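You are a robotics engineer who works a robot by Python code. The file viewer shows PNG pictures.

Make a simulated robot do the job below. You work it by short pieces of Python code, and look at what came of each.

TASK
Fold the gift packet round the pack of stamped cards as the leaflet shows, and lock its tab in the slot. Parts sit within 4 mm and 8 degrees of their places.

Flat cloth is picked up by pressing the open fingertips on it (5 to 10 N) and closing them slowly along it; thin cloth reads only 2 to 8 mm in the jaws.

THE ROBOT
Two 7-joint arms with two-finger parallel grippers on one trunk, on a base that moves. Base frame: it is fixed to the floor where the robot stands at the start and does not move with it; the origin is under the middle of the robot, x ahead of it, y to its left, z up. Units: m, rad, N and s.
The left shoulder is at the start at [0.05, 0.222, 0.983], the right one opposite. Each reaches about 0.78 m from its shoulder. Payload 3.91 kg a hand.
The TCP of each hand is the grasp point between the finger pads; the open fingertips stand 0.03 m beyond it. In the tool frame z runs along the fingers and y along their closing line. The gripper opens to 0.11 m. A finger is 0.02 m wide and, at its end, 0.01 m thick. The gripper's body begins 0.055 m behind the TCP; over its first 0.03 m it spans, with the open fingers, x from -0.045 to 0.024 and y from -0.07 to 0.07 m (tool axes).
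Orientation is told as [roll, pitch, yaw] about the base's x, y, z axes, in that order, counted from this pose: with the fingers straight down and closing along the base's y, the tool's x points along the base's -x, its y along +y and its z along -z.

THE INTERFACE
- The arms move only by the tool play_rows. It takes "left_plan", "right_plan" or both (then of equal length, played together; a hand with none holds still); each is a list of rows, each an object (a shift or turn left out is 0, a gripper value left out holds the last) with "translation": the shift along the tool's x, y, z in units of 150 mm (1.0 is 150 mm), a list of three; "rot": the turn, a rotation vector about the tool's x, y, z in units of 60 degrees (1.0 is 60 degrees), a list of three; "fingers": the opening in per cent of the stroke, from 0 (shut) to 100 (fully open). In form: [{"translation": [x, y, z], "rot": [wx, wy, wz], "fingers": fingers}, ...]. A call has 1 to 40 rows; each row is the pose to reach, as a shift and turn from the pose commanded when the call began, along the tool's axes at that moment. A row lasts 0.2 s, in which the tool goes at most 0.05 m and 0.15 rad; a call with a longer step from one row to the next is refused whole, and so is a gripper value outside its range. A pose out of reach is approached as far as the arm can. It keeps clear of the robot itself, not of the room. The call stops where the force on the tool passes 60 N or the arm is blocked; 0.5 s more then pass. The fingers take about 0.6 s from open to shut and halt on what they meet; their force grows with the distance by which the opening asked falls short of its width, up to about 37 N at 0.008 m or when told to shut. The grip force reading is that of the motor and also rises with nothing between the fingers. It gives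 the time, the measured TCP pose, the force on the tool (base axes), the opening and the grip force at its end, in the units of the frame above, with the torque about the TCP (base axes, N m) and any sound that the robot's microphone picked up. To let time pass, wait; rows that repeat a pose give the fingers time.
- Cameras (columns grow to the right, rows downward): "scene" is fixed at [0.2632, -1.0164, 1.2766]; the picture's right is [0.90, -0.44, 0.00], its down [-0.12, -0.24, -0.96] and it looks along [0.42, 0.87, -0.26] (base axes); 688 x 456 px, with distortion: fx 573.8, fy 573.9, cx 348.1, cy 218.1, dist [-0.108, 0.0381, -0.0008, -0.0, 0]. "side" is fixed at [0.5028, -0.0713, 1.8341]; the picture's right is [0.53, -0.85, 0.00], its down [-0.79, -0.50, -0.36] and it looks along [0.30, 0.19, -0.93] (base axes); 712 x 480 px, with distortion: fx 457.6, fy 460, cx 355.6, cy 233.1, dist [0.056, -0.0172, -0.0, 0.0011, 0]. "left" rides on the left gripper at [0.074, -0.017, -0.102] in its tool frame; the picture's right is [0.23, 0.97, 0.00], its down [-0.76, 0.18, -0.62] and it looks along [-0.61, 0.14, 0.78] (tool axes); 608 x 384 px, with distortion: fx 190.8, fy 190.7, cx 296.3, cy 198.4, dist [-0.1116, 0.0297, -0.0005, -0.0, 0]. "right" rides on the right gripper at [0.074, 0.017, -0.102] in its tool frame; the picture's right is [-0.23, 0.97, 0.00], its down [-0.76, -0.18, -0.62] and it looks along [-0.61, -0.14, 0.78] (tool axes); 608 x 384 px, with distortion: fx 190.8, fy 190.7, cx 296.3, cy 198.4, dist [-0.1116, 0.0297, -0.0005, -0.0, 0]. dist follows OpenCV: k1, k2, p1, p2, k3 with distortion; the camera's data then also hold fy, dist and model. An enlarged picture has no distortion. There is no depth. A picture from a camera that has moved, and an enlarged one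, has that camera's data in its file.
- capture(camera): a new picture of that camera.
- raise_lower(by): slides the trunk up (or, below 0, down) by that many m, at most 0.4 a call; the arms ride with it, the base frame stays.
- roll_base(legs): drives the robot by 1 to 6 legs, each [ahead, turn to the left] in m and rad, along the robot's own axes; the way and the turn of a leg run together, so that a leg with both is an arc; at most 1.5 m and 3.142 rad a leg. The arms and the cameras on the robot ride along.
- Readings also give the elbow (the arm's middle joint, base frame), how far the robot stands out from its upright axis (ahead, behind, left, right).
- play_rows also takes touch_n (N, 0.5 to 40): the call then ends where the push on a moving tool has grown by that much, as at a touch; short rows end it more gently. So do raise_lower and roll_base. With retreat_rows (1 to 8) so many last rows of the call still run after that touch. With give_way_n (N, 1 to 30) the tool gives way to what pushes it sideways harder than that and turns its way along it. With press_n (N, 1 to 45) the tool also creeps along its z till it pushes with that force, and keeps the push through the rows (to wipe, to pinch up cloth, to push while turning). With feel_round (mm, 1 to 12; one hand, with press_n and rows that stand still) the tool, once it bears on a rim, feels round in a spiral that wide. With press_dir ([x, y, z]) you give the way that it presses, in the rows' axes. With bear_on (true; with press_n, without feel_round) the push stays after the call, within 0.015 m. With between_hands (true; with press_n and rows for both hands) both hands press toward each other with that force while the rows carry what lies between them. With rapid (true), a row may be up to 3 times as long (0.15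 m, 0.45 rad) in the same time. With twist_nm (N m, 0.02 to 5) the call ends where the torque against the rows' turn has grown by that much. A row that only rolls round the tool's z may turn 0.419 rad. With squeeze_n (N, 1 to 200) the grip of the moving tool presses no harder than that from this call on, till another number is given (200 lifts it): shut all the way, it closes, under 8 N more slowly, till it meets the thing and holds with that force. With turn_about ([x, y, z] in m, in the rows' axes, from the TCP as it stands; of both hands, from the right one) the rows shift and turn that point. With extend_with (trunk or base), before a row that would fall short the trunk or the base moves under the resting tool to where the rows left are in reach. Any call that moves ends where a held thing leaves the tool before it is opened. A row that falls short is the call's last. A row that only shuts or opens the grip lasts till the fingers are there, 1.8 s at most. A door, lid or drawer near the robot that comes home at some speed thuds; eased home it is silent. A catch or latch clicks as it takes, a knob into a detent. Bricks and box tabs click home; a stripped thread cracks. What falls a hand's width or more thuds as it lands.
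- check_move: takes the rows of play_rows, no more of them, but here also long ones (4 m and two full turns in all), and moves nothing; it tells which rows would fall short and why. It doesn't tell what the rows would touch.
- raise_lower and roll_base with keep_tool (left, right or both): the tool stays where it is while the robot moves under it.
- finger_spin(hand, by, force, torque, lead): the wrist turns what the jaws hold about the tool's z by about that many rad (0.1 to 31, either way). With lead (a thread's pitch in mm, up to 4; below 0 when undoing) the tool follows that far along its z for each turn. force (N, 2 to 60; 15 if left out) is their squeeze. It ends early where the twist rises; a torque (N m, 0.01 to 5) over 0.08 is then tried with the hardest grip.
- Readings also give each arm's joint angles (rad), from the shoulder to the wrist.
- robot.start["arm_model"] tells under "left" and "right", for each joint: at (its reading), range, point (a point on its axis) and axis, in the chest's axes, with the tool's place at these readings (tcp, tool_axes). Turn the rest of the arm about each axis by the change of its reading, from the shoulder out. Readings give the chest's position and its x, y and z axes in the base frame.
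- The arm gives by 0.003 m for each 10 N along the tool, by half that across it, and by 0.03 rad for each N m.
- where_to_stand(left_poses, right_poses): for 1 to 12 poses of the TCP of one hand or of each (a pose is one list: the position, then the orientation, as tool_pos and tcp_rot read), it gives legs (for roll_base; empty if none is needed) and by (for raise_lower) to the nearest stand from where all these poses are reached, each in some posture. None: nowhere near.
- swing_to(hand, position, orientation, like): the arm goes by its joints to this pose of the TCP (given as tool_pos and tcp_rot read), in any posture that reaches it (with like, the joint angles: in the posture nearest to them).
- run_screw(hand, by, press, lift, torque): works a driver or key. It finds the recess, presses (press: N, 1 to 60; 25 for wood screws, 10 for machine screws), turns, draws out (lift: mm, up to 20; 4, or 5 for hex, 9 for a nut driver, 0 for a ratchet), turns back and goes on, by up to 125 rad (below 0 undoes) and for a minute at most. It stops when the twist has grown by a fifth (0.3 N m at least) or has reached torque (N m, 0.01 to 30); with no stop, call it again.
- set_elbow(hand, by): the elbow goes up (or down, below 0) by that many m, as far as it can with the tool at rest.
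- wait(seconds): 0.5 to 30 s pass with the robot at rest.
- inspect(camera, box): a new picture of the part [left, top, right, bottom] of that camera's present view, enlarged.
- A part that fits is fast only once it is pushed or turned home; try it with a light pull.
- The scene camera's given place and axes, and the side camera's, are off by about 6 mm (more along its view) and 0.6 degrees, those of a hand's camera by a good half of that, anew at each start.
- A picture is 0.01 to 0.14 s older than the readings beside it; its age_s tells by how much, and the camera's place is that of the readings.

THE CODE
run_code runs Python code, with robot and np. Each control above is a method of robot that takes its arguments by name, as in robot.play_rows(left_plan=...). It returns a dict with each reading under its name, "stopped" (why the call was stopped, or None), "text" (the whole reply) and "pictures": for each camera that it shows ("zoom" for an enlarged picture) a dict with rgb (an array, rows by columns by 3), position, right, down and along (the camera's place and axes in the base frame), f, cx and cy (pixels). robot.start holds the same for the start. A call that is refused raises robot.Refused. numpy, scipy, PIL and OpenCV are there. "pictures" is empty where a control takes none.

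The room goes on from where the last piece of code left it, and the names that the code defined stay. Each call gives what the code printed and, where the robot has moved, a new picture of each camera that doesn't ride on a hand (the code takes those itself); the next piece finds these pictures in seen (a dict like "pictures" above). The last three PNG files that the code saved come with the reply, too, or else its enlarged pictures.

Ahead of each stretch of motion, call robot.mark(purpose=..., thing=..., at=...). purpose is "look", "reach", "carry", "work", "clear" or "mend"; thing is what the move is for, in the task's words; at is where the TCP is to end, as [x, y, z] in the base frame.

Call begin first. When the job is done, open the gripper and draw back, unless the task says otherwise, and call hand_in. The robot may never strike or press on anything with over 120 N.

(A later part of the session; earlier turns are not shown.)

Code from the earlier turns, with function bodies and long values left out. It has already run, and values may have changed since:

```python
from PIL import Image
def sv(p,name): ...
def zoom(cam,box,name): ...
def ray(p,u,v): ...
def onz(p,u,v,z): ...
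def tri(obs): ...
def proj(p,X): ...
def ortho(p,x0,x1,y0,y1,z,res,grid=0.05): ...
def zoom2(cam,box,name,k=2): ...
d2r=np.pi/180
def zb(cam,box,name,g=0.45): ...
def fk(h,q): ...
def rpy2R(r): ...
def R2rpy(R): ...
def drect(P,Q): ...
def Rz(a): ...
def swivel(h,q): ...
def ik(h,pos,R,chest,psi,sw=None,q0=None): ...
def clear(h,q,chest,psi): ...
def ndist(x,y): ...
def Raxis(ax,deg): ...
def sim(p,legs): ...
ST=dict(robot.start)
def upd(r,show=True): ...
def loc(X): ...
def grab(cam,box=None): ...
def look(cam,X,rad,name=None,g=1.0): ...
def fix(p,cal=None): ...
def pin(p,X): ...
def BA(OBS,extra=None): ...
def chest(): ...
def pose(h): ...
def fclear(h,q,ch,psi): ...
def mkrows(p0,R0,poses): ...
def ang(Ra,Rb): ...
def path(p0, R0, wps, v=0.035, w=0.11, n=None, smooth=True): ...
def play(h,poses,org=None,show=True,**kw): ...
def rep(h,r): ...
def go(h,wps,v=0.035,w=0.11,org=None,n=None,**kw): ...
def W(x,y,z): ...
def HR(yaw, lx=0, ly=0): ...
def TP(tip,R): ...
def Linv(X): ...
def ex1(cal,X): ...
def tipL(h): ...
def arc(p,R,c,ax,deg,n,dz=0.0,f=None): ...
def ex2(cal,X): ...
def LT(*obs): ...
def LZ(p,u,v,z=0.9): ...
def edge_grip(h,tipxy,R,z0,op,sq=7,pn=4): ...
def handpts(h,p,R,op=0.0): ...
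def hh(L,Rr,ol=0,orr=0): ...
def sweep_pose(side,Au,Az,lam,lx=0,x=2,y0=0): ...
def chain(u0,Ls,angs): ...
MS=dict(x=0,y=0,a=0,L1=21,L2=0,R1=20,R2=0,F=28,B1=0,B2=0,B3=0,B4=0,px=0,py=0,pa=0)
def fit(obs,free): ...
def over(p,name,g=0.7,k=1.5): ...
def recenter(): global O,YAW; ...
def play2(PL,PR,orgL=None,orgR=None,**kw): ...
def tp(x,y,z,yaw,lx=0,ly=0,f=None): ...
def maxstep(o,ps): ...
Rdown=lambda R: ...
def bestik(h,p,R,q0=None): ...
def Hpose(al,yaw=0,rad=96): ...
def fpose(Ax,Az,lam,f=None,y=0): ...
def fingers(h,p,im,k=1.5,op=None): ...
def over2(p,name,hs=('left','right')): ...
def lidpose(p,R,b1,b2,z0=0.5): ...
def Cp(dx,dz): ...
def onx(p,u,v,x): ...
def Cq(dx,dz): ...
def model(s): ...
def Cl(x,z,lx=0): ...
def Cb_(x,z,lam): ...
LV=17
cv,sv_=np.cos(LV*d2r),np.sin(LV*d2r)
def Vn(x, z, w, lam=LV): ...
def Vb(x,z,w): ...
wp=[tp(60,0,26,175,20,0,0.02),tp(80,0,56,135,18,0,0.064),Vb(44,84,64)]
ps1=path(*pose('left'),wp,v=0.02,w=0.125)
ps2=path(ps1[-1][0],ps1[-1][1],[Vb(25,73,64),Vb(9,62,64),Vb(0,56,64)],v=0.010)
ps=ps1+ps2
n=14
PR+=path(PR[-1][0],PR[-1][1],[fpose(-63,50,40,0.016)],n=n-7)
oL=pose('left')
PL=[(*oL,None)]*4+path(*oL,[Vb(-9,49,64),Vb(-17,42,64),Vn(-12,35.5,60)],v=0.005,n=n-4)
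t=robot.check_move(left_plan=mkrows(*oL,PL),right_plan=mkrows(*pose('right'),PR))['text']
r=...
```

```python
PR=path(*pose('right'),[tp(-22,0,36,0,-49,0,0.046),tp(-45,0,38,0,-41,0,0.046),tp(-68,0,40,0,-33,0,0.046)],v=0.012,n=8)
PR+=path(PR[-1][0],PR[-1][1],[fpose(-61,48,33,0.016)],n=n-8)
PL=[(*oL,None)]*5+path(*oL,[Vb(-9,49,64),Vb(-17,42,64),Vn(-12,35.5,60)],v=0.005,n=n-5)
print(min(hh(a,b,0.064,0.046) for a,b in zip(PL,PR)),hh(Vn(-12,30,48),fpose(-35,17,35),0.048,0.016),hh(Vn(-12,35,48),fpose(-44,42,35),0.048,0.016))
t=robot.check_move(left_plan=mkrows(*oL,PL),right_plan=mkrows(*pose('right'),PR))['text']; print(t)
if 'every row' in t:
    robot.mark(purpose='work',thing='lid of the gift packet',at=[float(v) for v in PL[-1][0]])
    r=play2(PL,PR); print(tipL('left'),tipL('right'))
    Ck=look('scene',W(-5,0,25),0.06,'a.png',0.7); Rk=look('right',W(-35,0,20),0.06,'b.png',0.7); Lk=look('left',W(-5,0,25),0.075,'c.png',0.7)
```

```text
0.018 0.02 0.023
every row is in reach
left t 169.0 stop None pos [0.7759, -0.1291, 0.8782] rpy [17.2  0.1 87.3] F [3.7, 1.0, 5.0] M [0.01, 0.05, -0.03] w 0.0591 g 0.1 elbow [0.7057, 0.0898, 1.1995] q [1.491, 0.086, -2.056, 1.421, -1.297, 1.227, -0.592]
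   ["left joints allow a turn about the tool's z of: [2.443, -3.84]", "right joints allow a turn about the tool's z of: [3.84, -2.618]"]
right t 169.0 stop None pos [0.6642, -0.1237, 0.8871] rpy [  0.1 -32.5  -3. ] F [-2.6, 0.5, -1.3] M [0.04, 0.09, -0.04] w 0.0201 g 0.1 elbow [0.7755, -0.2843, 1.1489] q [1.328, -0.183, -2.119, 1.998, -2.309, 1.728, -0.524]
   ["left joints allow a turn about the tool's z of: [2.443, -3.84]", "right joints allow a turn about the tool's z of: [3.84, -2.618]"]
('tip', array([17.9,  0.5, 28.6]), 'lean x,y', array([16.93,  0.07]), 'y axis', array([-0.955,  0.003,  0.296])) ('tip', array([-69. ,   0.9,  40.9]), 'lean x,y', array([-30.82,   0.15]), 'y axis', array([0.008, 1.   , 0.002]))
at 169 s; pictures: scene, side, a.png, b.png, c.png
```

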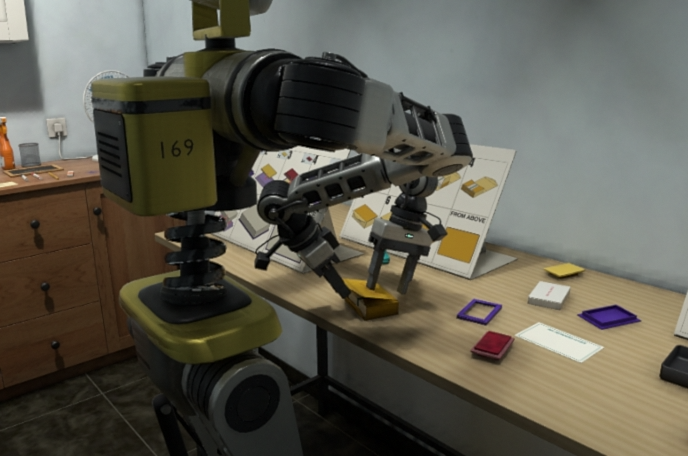

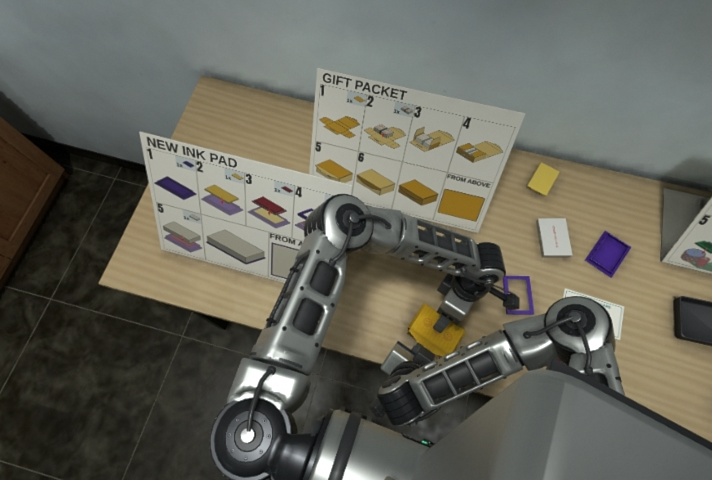

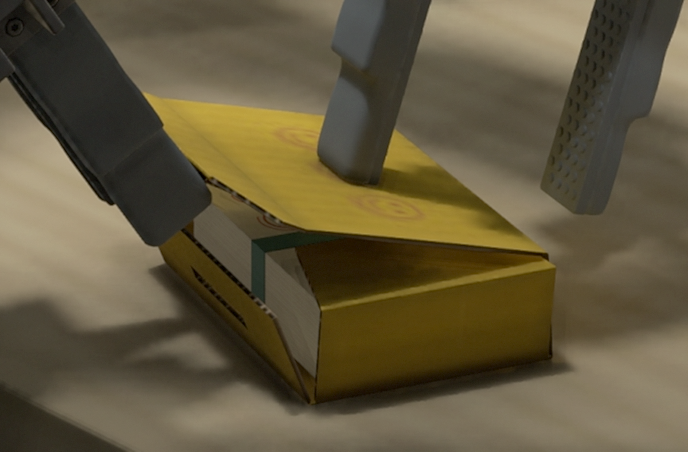

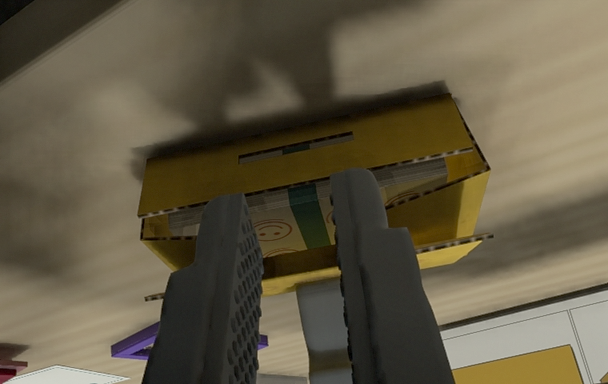

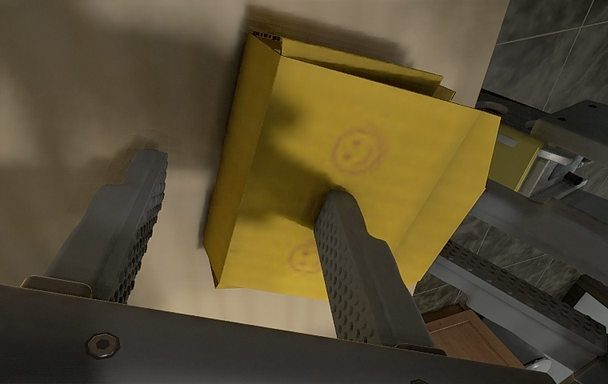

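```python
Sk=look('side',W(-5,0,20),0.08,'c.png',0.7)
MS.update(x=-8,B1=98,B2=72,B3=0,R1=82,R2=85,L1=82,L2=85)
fit([('RhF',Ck,314,402),('RhB',Ck,551,358),('RkF',Ck,321,308),('RkB',Ck,556,266),('FtR',Ck,274,316),('BkR',Ck,548,255),('BcR',Ck,277,220),('BcL',Ck,145,95),('RtF',Ck,296,250),
('FtR',Rk,138,216),('FtL',Rk,472,150),('RkF',Rk,141,239),('LkF',Rk,490,171),('FhR',Rk,148,159),('FhL',Rk,451,94),('BcR',Rk,145,298),('BcL',Rk,493,235),('BkR',Lk,281,56),('BkL',Lk,216,288),('BhR',Lk,249,34),('BhL',Lk,203,246),('BcR',Lk,500,117),('RkF',Lk,442,76),('FtR',Lk,455,92)],['x','y','a','R1','R2','L1','L2','F','B1','B2','B3'])
over2(Ck,'a.png',('right','left')); over2(Lk,'b.png',('right','left')); N=model(MS); print({k:N[k].round(1) for k in('BkL','BlL','BeL','BtL','FtL','RtB','LtB')})
```

```text
{'x': -12.7, 'y': -0.4, 'a': -1.1, 'R1': 80.8, 'R2': 94.8, 'L1': 75.1, 'L2': 85.0, 'F': 66.9, 'B1': 91.8, 'B2': 72.5, 'B3': 0.0} res mm [0.3 0.7 0.8 0.7 0.4 0.4 1.9 1.2 0.6 0.5 1.4 0.6 0.2 1.5 2.8 0.3 1.8 1.2 1.2 1.  0.1 1.8 2.1 2.3]
{'BkL': array([20.8, 46.8, 29.3]), 'BlL': array([-45.3,  48.1,  47.8]), 'BeL': array([-62.1,  24.5,  52.4]), 'BtL': array([-64.2,  12.9,  45.7]), 'FtL': array([-55.9,  48.3,  25.5]), 'RtB': array([ 12.5, -22.1,  29.5]), 'LtB': array([13.4, 24.7, 37.3])}
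at 169 s; pictures: c.png, a.png, b.png
```

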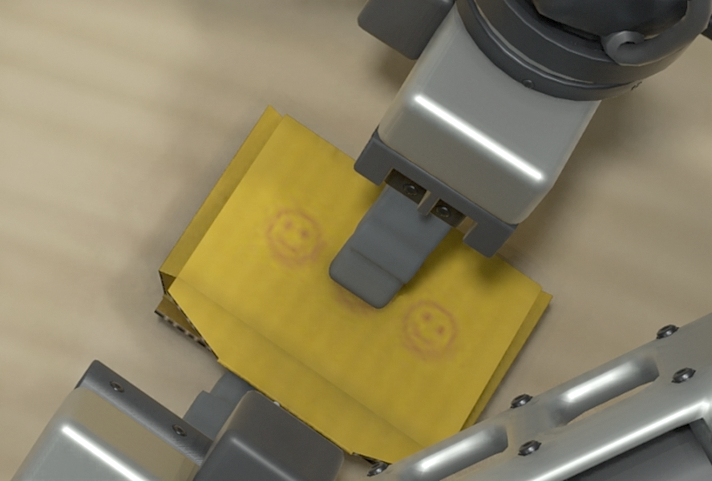

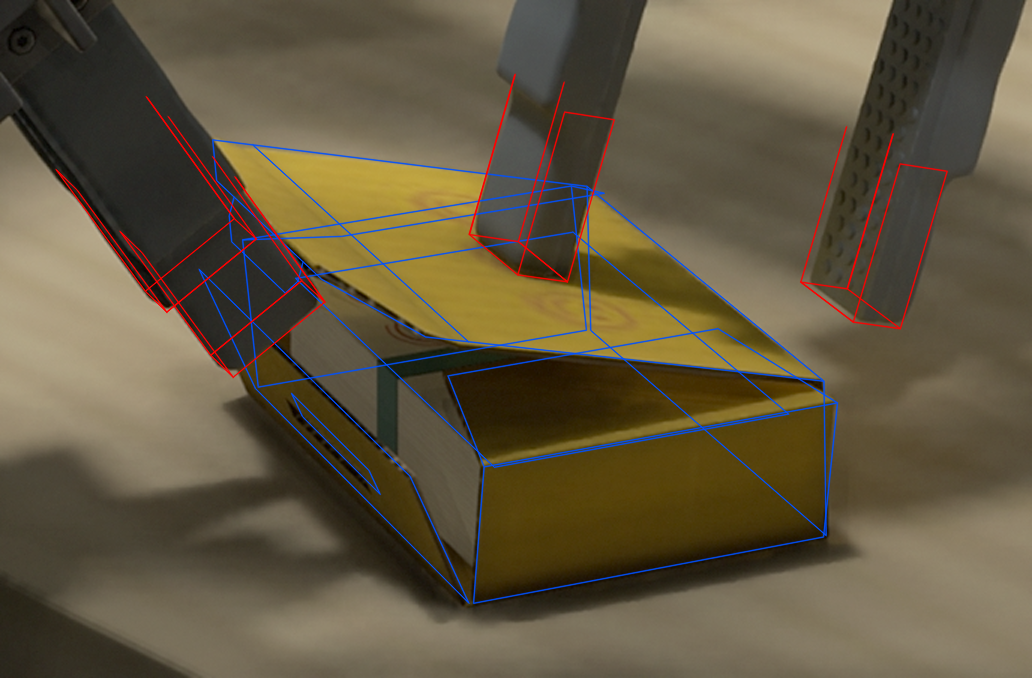

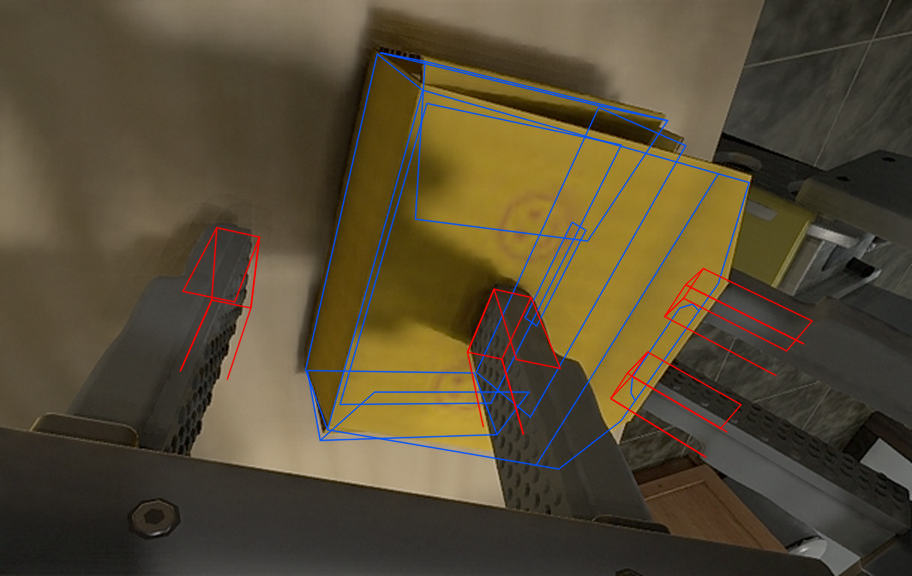

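```python
robot.mark(purpose='mend',thing='tab of the gift packet',at=[float(v) for v in fpose(-76,48,27)[0]])
r=go('right',[fpose(-68,43,30,0.016),fpose(-77,47,27,0.016)],v=0.007,w=0.05); print(tipL('right'),tipL('left'),r['left_contact_force'])
Ck=look('scene',W(-25,0,25),0.055,'a.png',0.7); Rk=look('right',W(-52,0,30),0.055,'b.png',0.7); Ct=look('scene',W(-58,0,45),0.025,'c.png',0.6)
```

```text
right t 170.1 stop None pos [0.6487, -0.1248, 0.8898] rpy [  0.3 -27.4  -2.5] F [-0.8, -1.0, 0.5] M [0.01, -0.01, -0.01] w 0.0155 g 0.0 elbow [0.776, -0.292, 1.1488] q [1.323, -0.155, -2.077, 2.033, -2.269, 1.689, -0.545]
   ["right joints allow a turn about the tool's z of: [3.84, -2.618]"]
('tip', array([-86.7,  -0.6,  42.3]), 'lean x,y', array([-26.41,  -0.38]), 'y axis', array([-0.004,  1.   ,  0.005])) ('tip', array([15.9,  0.4, 26.3]), 'lean x,y', array([16.99, -0.04]), 'y axis', array([-0.955,  0.002,  0.296])) [0.4, 0.0, 1.3]
at 170 s; pictures: scene, side, a.png, b.png, c.png
```

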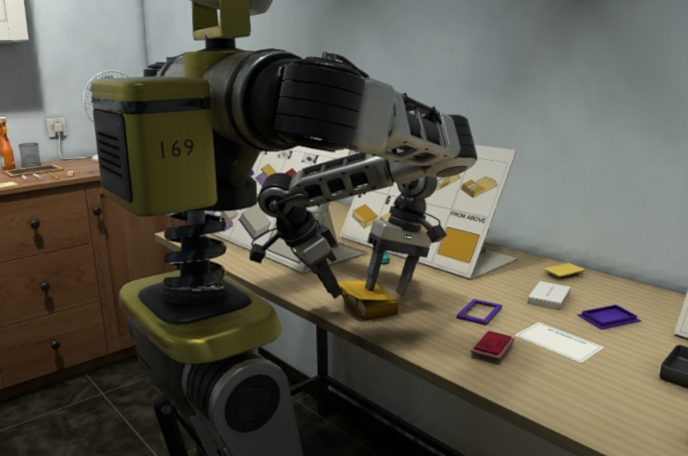

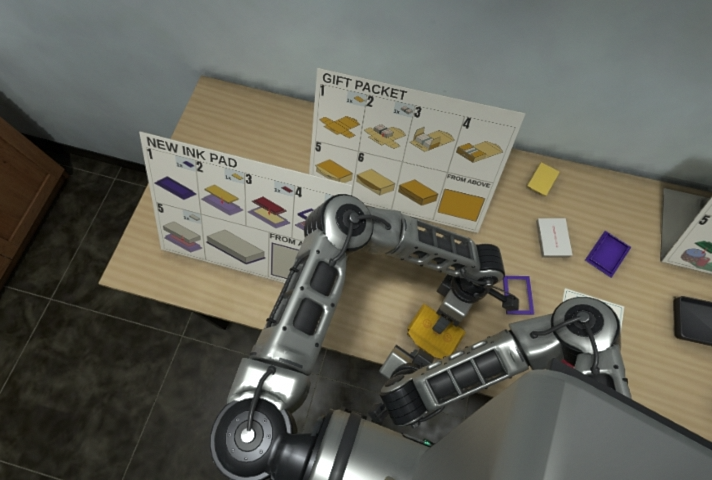

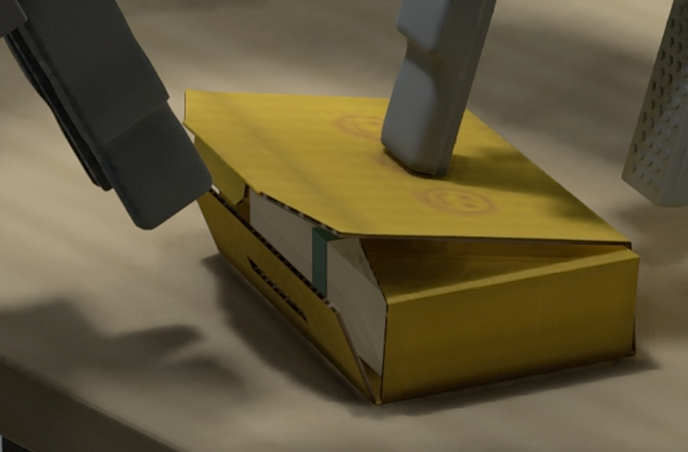

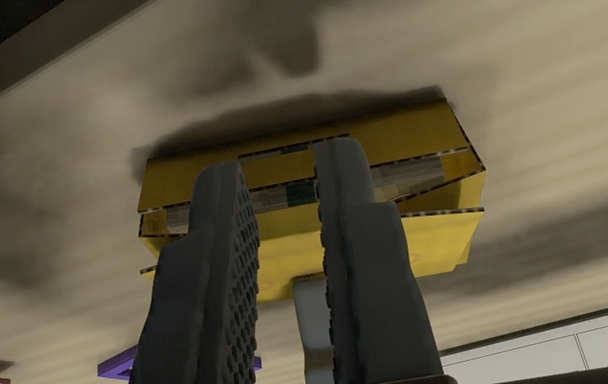

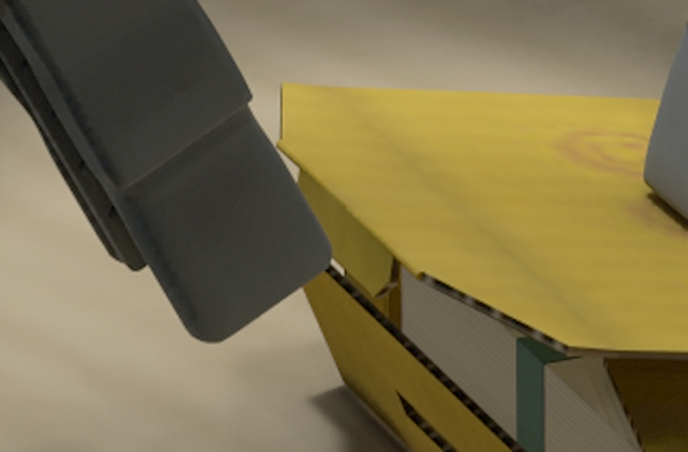

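```python
MS.update(B2=80)
fit([('RhF',Ck,377,402),('RhB',Ck,635,353),('RkF',Ck,386,300),('RkB',Ck,640,256),('FtR',Ck,332,309),('BkR',Ck,631,244),('BcR',Ck,338,235),('BcL',Ck,186,90),('BeR',Ck,259,193),('BeL',Ck,183,123),
('FtR',Rk,138,210),('FtL',Rk,469,150),('RkF',Rk,139,236),('LkF',Rk,485,170),('FhR',Rk,148,159),('FhL',Rk,446,98),('BcR',Rk,140,271),('BcL',Rk,484,210)],['x','y','a','R1','L1','F','B1','B2','B3'])
N=model(MS); q=fix(Ct); off=np.mean([np.array(uv)-pin(q,W(*N[k])) for k,uv in (('BeR',(417,274)),('BeL',(279,146)))],0)
for b4 in (80,90,100,110):
    s=dict(MS,B4=b4); N=model(s); print(b4,[(pin(q,W(*N[k]))+off).round(0) for k in('BaR','BmR','BtR','BaL','BmL')])
N=model(MS); print({k:N[k].round(1) for k in('BkL','BlL','BeL','BtL','FtL')})
Image.fromarray((255*(Ct['rgb']/255.)**0.5).astype(np.uint8)[130:330,260:460]).resize((1000,1000),Image.BICUBIC).save('a.png')
```

```text
{'x': -14.8, 'y': -0.9, 'a': -1.2, 'R1': 81.9, 'L1': 77.6, 'F': 67.7, 'B1': 93.7, 'B2': 73.9, 'B3': 3.4} res mm [0.5 1.1 0.7 0.3 0.8 0.9 0.8 0.4 0.6 0.9 0.6 1.2 1.  0.5 0.8 1.1 0.7 0.6]
80 [array([392., 253.]), array([384., 278.]), array([366., 294.]), array([302., 166.]), array([294., 190.])]
90 [array([392., 253.]), array([389., 279.]), array([375., 295.]), array([302., 166.]), array([298., 191.])]
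100 [array([392., 253.]), array([393., 278.]), array([384., 294.]), array([302., 166.]), array([303., 190.])]
110 [array([392., 253.]), array([398., 277.]), array([392., 291.]), array([302., 166.]), array([307., 189.])]
{'BkL': array([17.8, 46.3, 29.2]), 'BlL': array([-49.3,  47.7,  43.9]), 'BeL': array([-66.6,  24.1,  46.6]), 'BtL': array([-67.9,  12.5,  39.7]), 'FtL': array([-57.6,  47.9,  25.7])}
at 170 s; pictures: a.png
```

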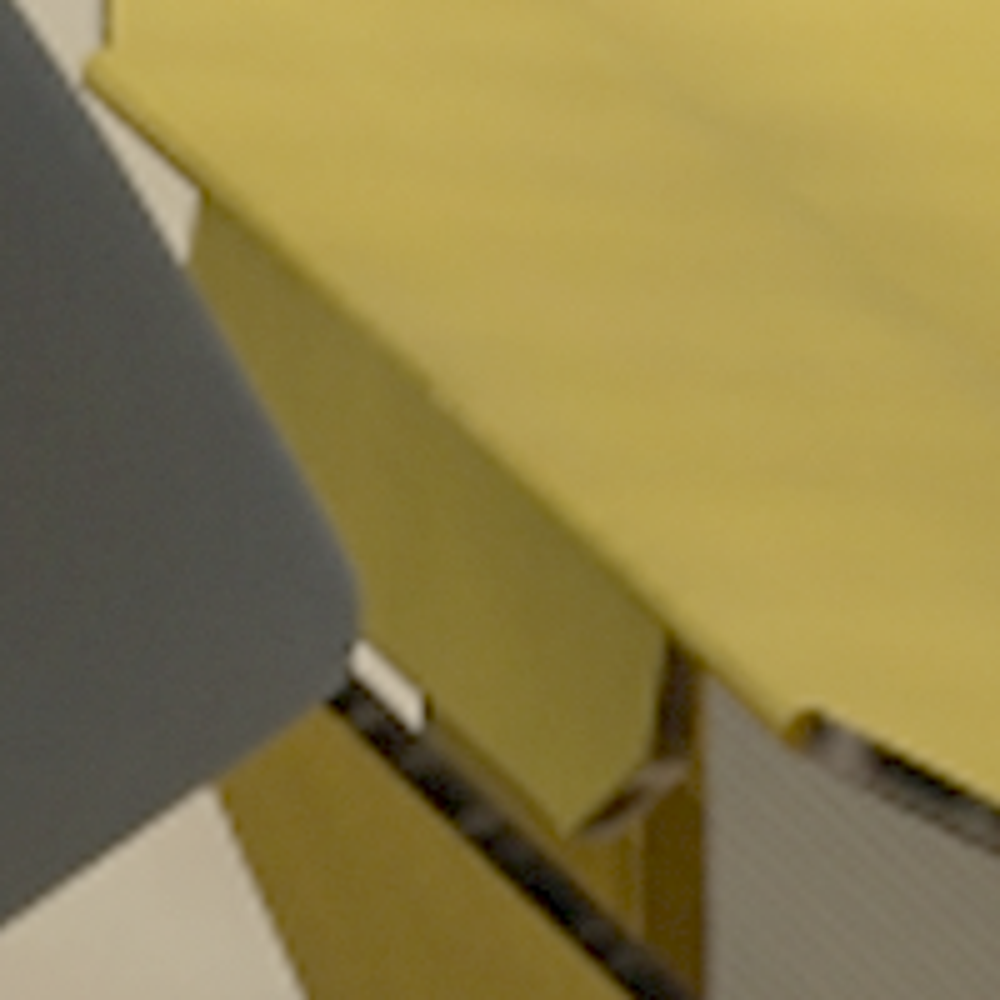

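```python
recenter(); print(tipL('left'),tipL('right'))
oL=pose('left'); tl=tipL('left')[1]; w0=ST['left_gripper_width']*1000
x0,z0=tl[0]-w0/2*cv,tl[2]+w0/2*sv_; print(x0,z0)
PL=[Vn(x0+(-12-x0)*u,z0+(33.4-z0)*min(1,1.6*u),w) for u,w in zip((0.15,0.35,0.55,0.75,0.9,1,1,1),(59,55.5,55.5,52,52,48.5,48.5,48.5))]
PR=path(*pose('right'),[fpose(-62,60,30,0.016),fpose(-46,56,34,0.016)],v=0.006,n=len(PL))
print(min(hh(a,b,0.05,0.016) for a,b in zip(PL,PR)))
t=robot.check_move(left_plan=mkrows(*oL,PL),right_plan=mkrows(*pose('right'),PR))['text']; print(t)
if 'every row' in t:
    robot.mark(purpose='reach',thing='lip and tab of the gift packet',at=[float(v) for v in PR[-1][0]])
    r=play2(PL,PR); print(tipL('left'),tipL('right'))
    Ck=look('scene',W(-8,0,25),0.055,'a.png',0.7); Rk=look('right',W(-38,0,25),0.055,'b.png',0.7); Lk=look('left',W(-5,0,25),0.075,'c.png',0.7)
```

```text
O [ 0.7344 -0.1287] yaw -3.6961183768215524
('tip', array([30.7,  1.9, 26.3]), 'lean x,y', array([16.98,  0.3 ]), 'y axis', array([-0.955, -0.017,  0.296])) ('tip', array([-71.9,  -1.1,  42.3]), 'lean x,y', array([-26.39,  -0.91]), 'y axis', array([-0.024,  1.   ,  0.005]))
2.2021182723015436 35.01267680073756
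0.027
every row is in reach
left t 171.9 stop None pos [0.7544, -0.1299, 0.8768] rpy [16.8  0.2 86.6] F [-0.5, -0.5, 0.8] M [0.0, 0.03, -0.02] w 0.0487 g 0.2 elbow [0.7073, 0.0988, 1.2001] q [1.501, 0.11, -2.072, 1.525, -1.332, 1.189, -0.524]
   ["left joints allow a turn about the tool's z of: [2.443, -3.84]", "right joints allow a turn about the tool's z of: [3.84, -2.618]"]
right t 171.9 stop None pos [0.663, -0.1251, 0.898] rpy [ -0.4 -33.6  -3.7] F [0.4, 0.8, 0.8] M [0.01, 0.03, -0.03] w 0.0155 g 0.1 elbow [0.7746, -0.2832, 1.1553] q [1.346, -0.194, -2.1, 2.007, -2.279, 1.761, -0.508]
   ["left joints allow a turn about the tool's z of: [2.443, -3.84]", "right joints allow a turn about the tool's z of: [3.84, -2.618]"]
('tip', array([11.4, -0. , 27.2]), 'lean x,y', array([16.6 ,  0.31]), 'y axis', array([-0.957, -0.004,  0.29 ])) ('tip', array([-54.9,  -1.2,  52.1]), 'lean x,y', array([-31.69,   0.38]), 'y axis', array([ 0.003,  1.   , -0.006]))
at 172 s; pictures: scene, side, a.png, b.png, c.png
```

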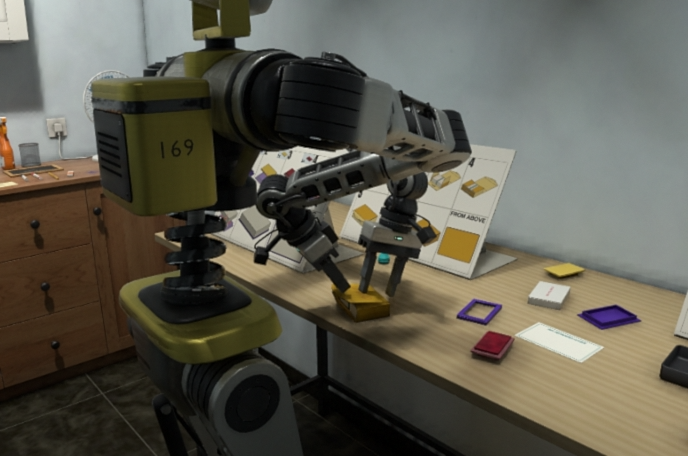

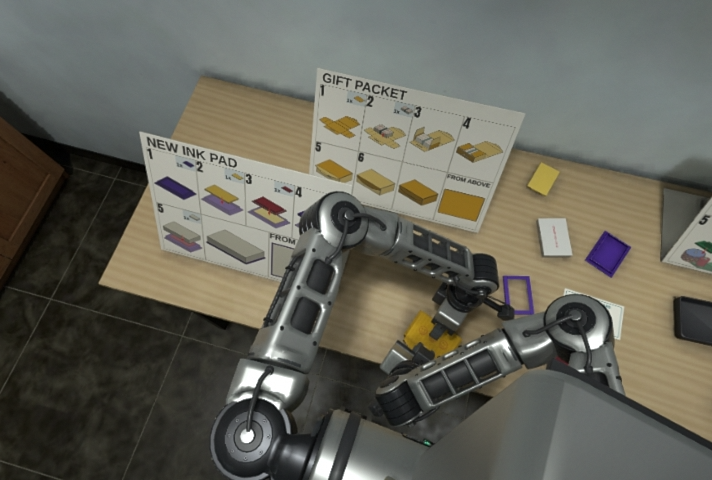

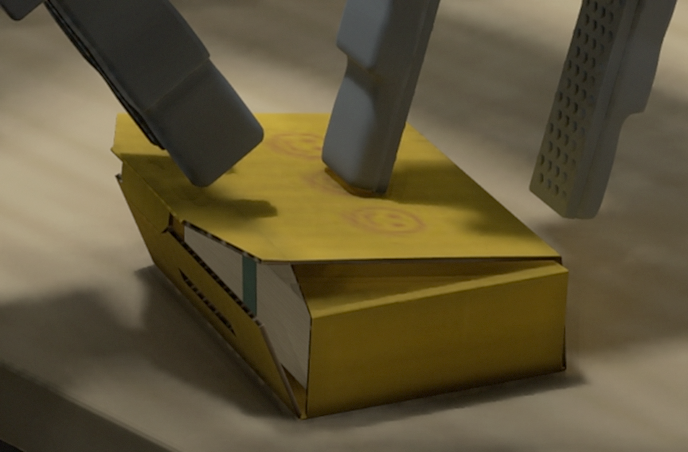

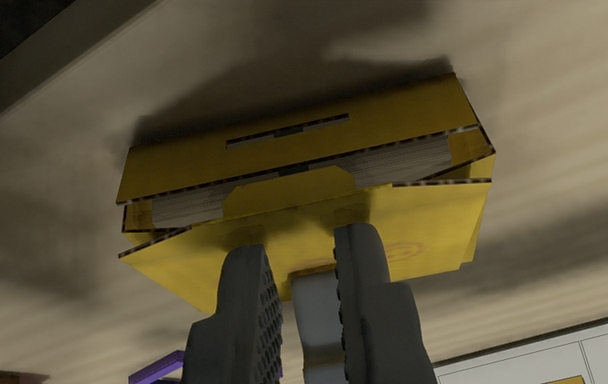

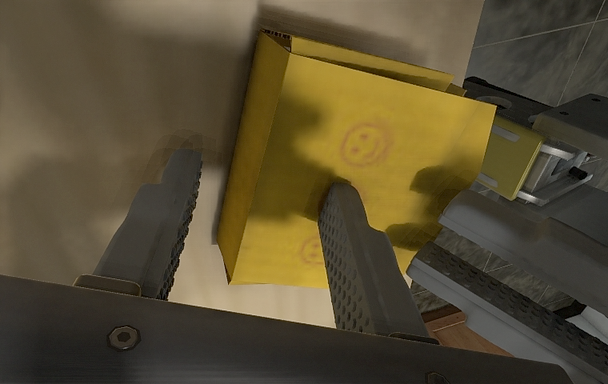

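```python
MS.update(x=-13)
fit([('RhF',Ck,304,417),('RhB',Ck,565,369),('RkF',Ck,311,320),('RkB',Ck,568,272),('FtR',Ck,255,322),('BkR',Ck,561,259),('BcR',Ck,262,261),('BcL',Ck,117,114),('BeR',Ck,184,222),('BeL',Ck,111,149),('FtL',Ck,116,176),
('FtR',Rk,116,204),('FtL',Rk,479,126),('RkF',Rk,123,232),('LkF',Rk,494,154),('FhR',Rk,130,148),('FhL',Rk,455,72),('BcR',Rk,119,256),('BcL',Rk,491,181),('BtR',Rk,236,186),('BtL',Rk,337,165),('BkR',Lk,290,52),('BkL',Lk,229,284),('BhR',Lk,261,31),('BhL',Lk,217,240),('BcR',Lk,496,106)],['x','y','a','R1','L1','F','B1','B2','B3'])
over2(Ck,'a.png',('right','left')); N=model(MS); print({k:N[k].round(1) for k in('BkL','BlL','BeL','BtL','FtL')})
c=W(MS['x'],MS['y'],0); print(c,ndist(*W(MS['x']-34,-48,0)[:2]))
```

```text
{'x': -16.5, 'y': -1.9, 'a': -0.9, 'R1': 83.4, 'L1': 79.4, 'F': 66.8, 'B1': 92.6, 'B2': 78.2, 'B3': 1.7} res mm [0.5 0.8 0.9 0.3 1.2 0.1 0.3 0.7 1.  1.8 0.8 0.9 0.7 0.7 0.2 0.2 1.4 0.8 0.2 0.4 0.5 2.1 1.6 1.4 1.  2. ]
{'BkL': array([16.5, 45.5, 29.3]), 'BlL': array([-51.3,  46.6,  40.2]), 'BeL': array([-68.6,  23. ,  42.4]), 'BtL': array([-69.7,  11.3,  35.5]), 'FtL': array([-59.9,  46.7,  25.5])}
[ 0.7178 -0.1295  0.8209] 0.035037327055517126
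at 172 s; pictures: a.png
```

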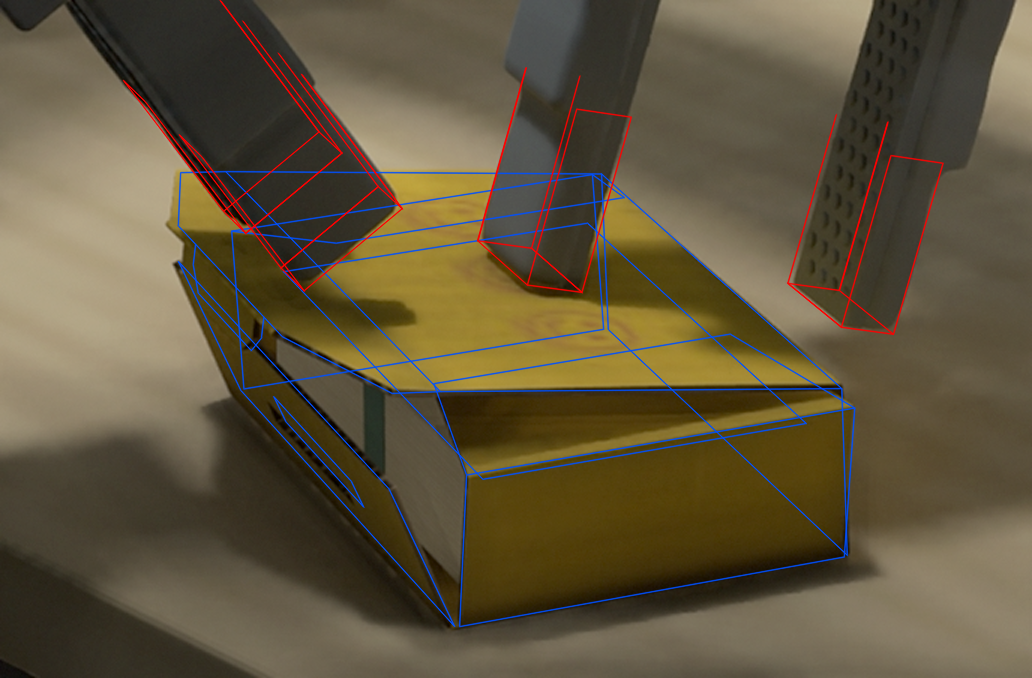

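```python
recenter(); print(tipL('left'),tipL('right'))
ps=path(*pose('right'),[fpose(-42,56,30,0.016),fpose(-43,46,30,0.016),fpose(-43,32.5,30,0.016)],v=0.005,w=0.05)
t=robot.check_move(right_plan=mkrows(*pose('right'),ps+[fpose(-42,19,30),fpose(-36,17,30)]))['text']; print(t,len(ps))
if 'every row' in t:
    robot.mark(purpose='work',thing='lip and tab of the gift packet',at=[float(v) for v in ps[-1][0]])
    r=play('right',ps); print(tipL('right'),r['left_contact_force'])
    Ck=look('scene',W(-8,0,22),0.055,'a.png',0.7); Rk=look('right',W(-38,0,20),0.055,'b.png',0.7); Lk=look('left',W(-5,0,25),0.075,'c.png',0.7)
```

```text
O [ 0.7178 -0.1295] yaw -4.620754451420326
('tip', array([27.8,  2.3, 27.2]), 'lean x,y', array([16.59,  0.58]), 'y axis', array([-0.957, -0.02 ,  0.29 ])) ('tip', array([-38.4,   0.1,  52.1]), 'lean x,y', array([-31.69,  -0.13]), 'y axis', array([-0.013,  1.   , -0.006]))
every row is in reach 9
right t 174.1 stop None pos [0.6516, -0.1235, 0.8729] rpy [  0.  -30.4  -4.5] F [0.9, 0.3, 1.2] M [0.02, -0.02, 0.01] w 0.0155 g 0.3 elbow [0.7682, -0.2844, 1.1367] q [1.278, -0.19, -2.128, 1.963, -2.314, 1.712, -0.506]
   ["right joints allow a turn about the tool's z of: [3.84, -2.618]"]
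('tip', array([-51.3,   0.7,  26.1]), 'lean x,y', array([-29.01,  -0.05]), 'y axis', array([-0.002,  1.   , -0.   ])) [-1.0, 0.4, -0.7]
at 174 s; pictures: scene, side, a.png, b.png, c.png
```

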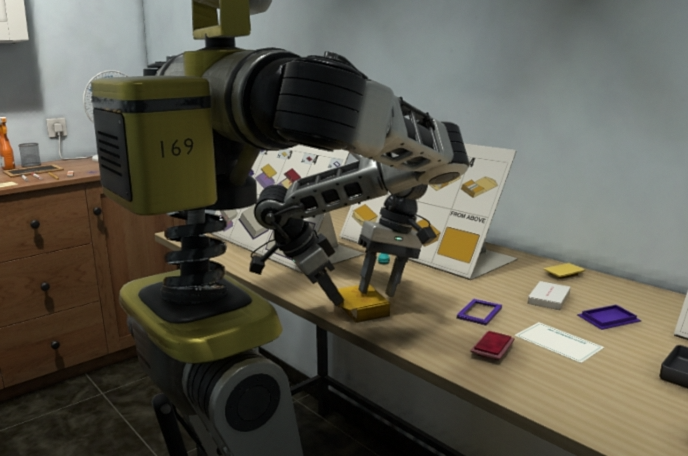

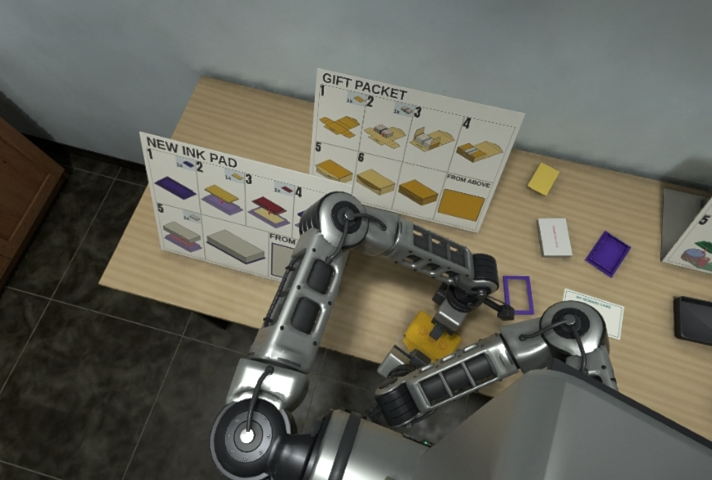

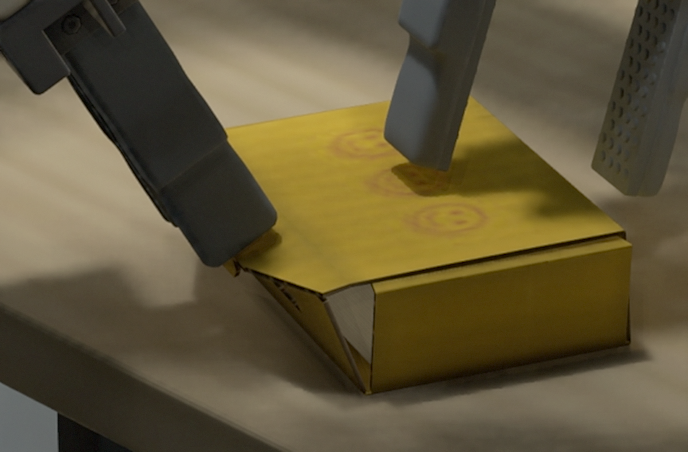

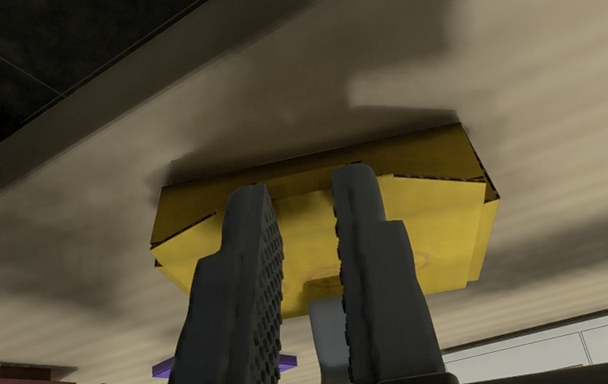

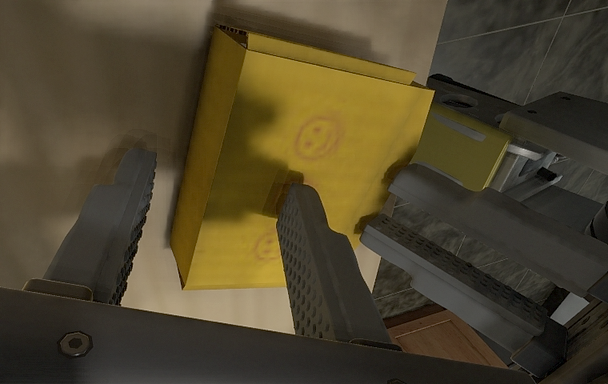

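```python
Cm=look('scene',W(0,0,18),0.055,None); Sm=look('side',W(0,0,18),0.07,None)
Rm=look('right',W(-30,0,18),0.06,None); Lm=look('left',W(0,0,18),0.07,None)
def sv(p,name,g=0.8): Image.fromarray((255*(p['rgb']/255.)**g).astype(np.uint8)).save(name)
sv(Cm,'c.png'); sv(Rm,'r.png'); sv(Lm,'l.png')
print(Cm['rgb'].shape,Rm['rgb'].shape,tipL('left'),tipL('right'))
```

```text
(452, 688, 3) (384, 608, 3) ('tip', array([27.7,  2.4, 26.9]), 'lean x,y', array([16.59,  0.58]), 'y axis', array([-0.957, -0.02 ,  0.29 ])) ('tip', array([-51.3,   0.7,  26.1]), 'lean x,y', array([-29.01,  -0.05]), 'y axis', array([-0.002,  1.   , -0.   ]))
at 174 s; pictures: c.png, r.png, l.png
```

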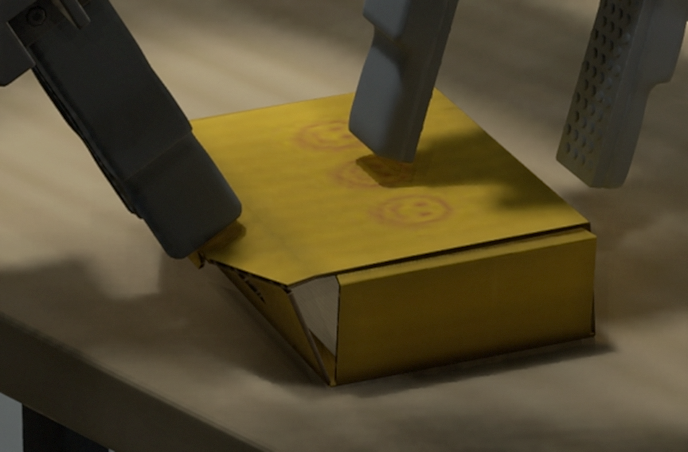

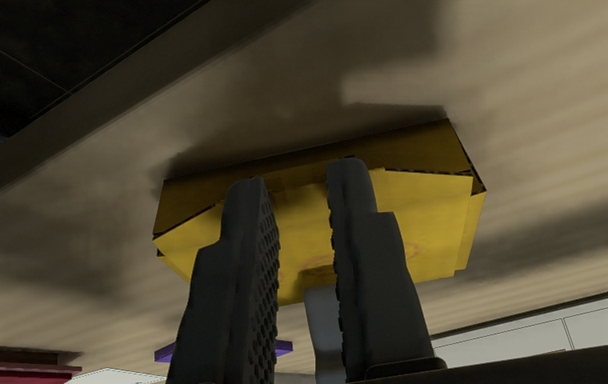

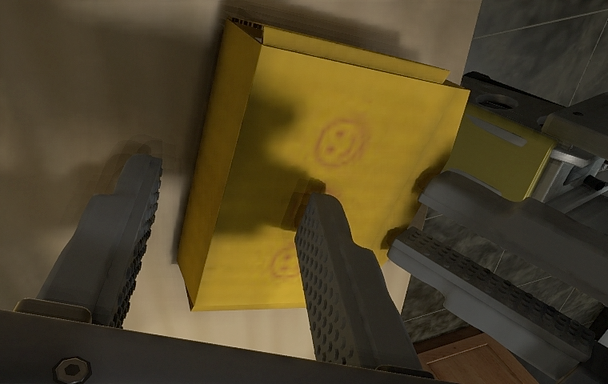

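```python
MS.update(B3=15)
obs=[('RhF',Cm,333,385),('RhB',Cm,595,335),('RkF',Cm,338,277),('RkB',Cm,596,236),('BkR',Cm,589,225),('BkL',Cm,438,89),('BcR',Cm,288,285),('FtR',Cm,291,289),
('BkR',Lm,262,44),('BhR',Lm,226,19),('BhL',Lm,178,263),('BkL',Lm,194,310),('RkB',Lm,264,26),('RkF',Lm,449,71),('BcR',Lm,470,89),
('FhR',Rm,165,181),('FhL',Rm,447,119),('FtL',Rm,473,172),('FtR',Rm,153,235),('BcL',Rm,473,177),('BcR',Rm,154,240),('LkF',Rm,486,193)]
fit(obs,['x','y','a','R1','L1','F','B1','B2','B3'])
over2(Cm,'c.png'); over2(Rm,'r.png'); over2(Lm,'l.png')
N=model(MS); print({k:N[k].round(1) for k in ['BkR','BlR','BcR','BeR','BtR','FtR','Fs0R','Fs1R','RkF','LkF']})
```

```text
{'x': 1.0, 'y': 0.3, 'a': -0.3, 'R1': 81.0, 'L1': 76.6, 'F': 68.0, 'B1': 91.9, 'B2': 89.3, 'B3': 2.0} res mm [0.6 1.2 2.3 1.8 0.7 2.  0.1 0.6 1.7 1.8 0.8 1.2 0.6 1.6 3.  0.3 1.8 2.3 0.2 1.7 0.8 0.7]
{'BkR': array([ 33.3, -47.8,  29.3]), 'BlR': array([-35.4, -47.4,  27.8]), 'BcR': array([-43.4, -47.4,  27.4]), 'BeR': array([-52.3, -23.5,  26.9]), 'BtR': array([-51.8, -11.8,  19.9]), 'FtR': array([-43. , -47.4,  25.7]), 'Fs0R': array([-35.7, -17. ,   8.1]), 'Fs1R': array([-37.6, -17. ,  12.9]), 'RkF': array([-32.1, -52.1,  27.2]), 'LkF': array([-31.6,  55. ,  26.8])}
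at 174 s; pictures: c.png, r.png, l.png
```

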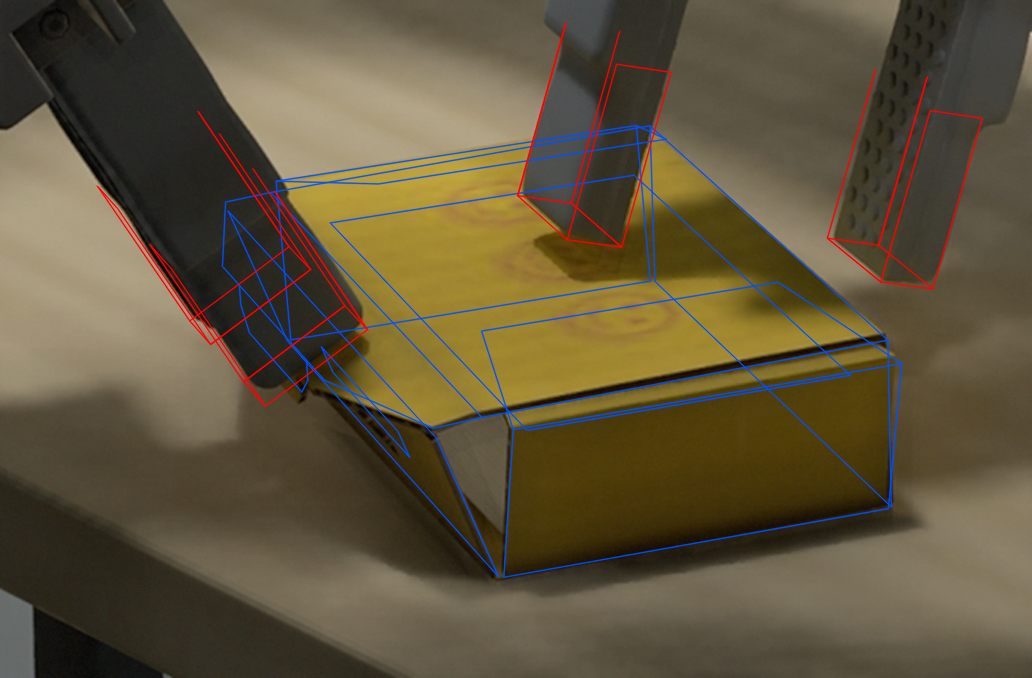

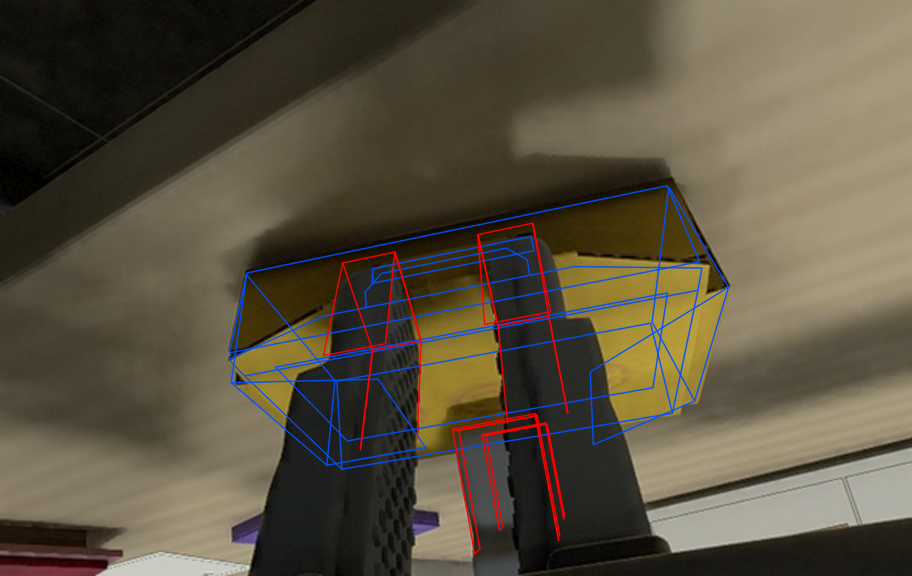

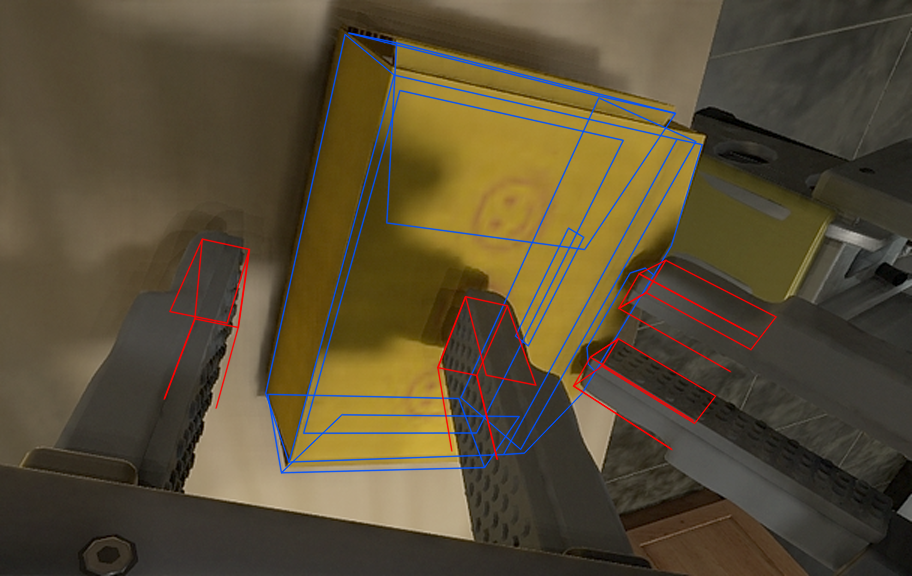

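```python
MS.update(x=0.7,y=0.2,a=-0.2); recenter()
L1=Vn(-12,33.6,48.5); R1=fpose(-43.5,27.5,30)
print(hh(L1,R1,0.0485,0.016))
robot.mark(purpose='reach',thing='back wall and lid of the gift packet',at=[float(v) for v in L1[0]])
r=go('left',[(L1[0],L1[1],None)],v=0.006,touch_n=4)
print(tipL('left'))
Cm=look('scene',W(-10,0,18),0.05,None); Lm=look('left',W(0,0,18),0.07,None); Rm=look('right',W(-30,0,18),0.06,None)
sv(Cm,'c.png'); sv(Lm,'l.png'); sv(Rm,'r.png')
```

```text
O [ 0.7185 -0.1294] yaw -4.820754451420326
0.024
left t 175.4 stop None pos [0.7395, -0.1306, 0.8757] rpy [16.6 -0.3 85.1] F [0.4, 0.4, 0.1] M [0.02, 0.04, 0.0] w 0.0487 g 0.0 elbow [0.7065, 0.1004, 1.2017] q [1.508, 0.112, -2.087, 1.59, -1.361, 1.173, -0.485]
   ["left joints allow a turn about the tool's z of: [2.443, -3.665]"]
('tip', array([12.4,  0.7, 26.1]), 'lean x,y', array([16.38, -0.36]), 'y axis', array([-0.958, -0.   ,  0.286]))
at 175 s; pictures: scene, side, c.png, l.png, r.png
```

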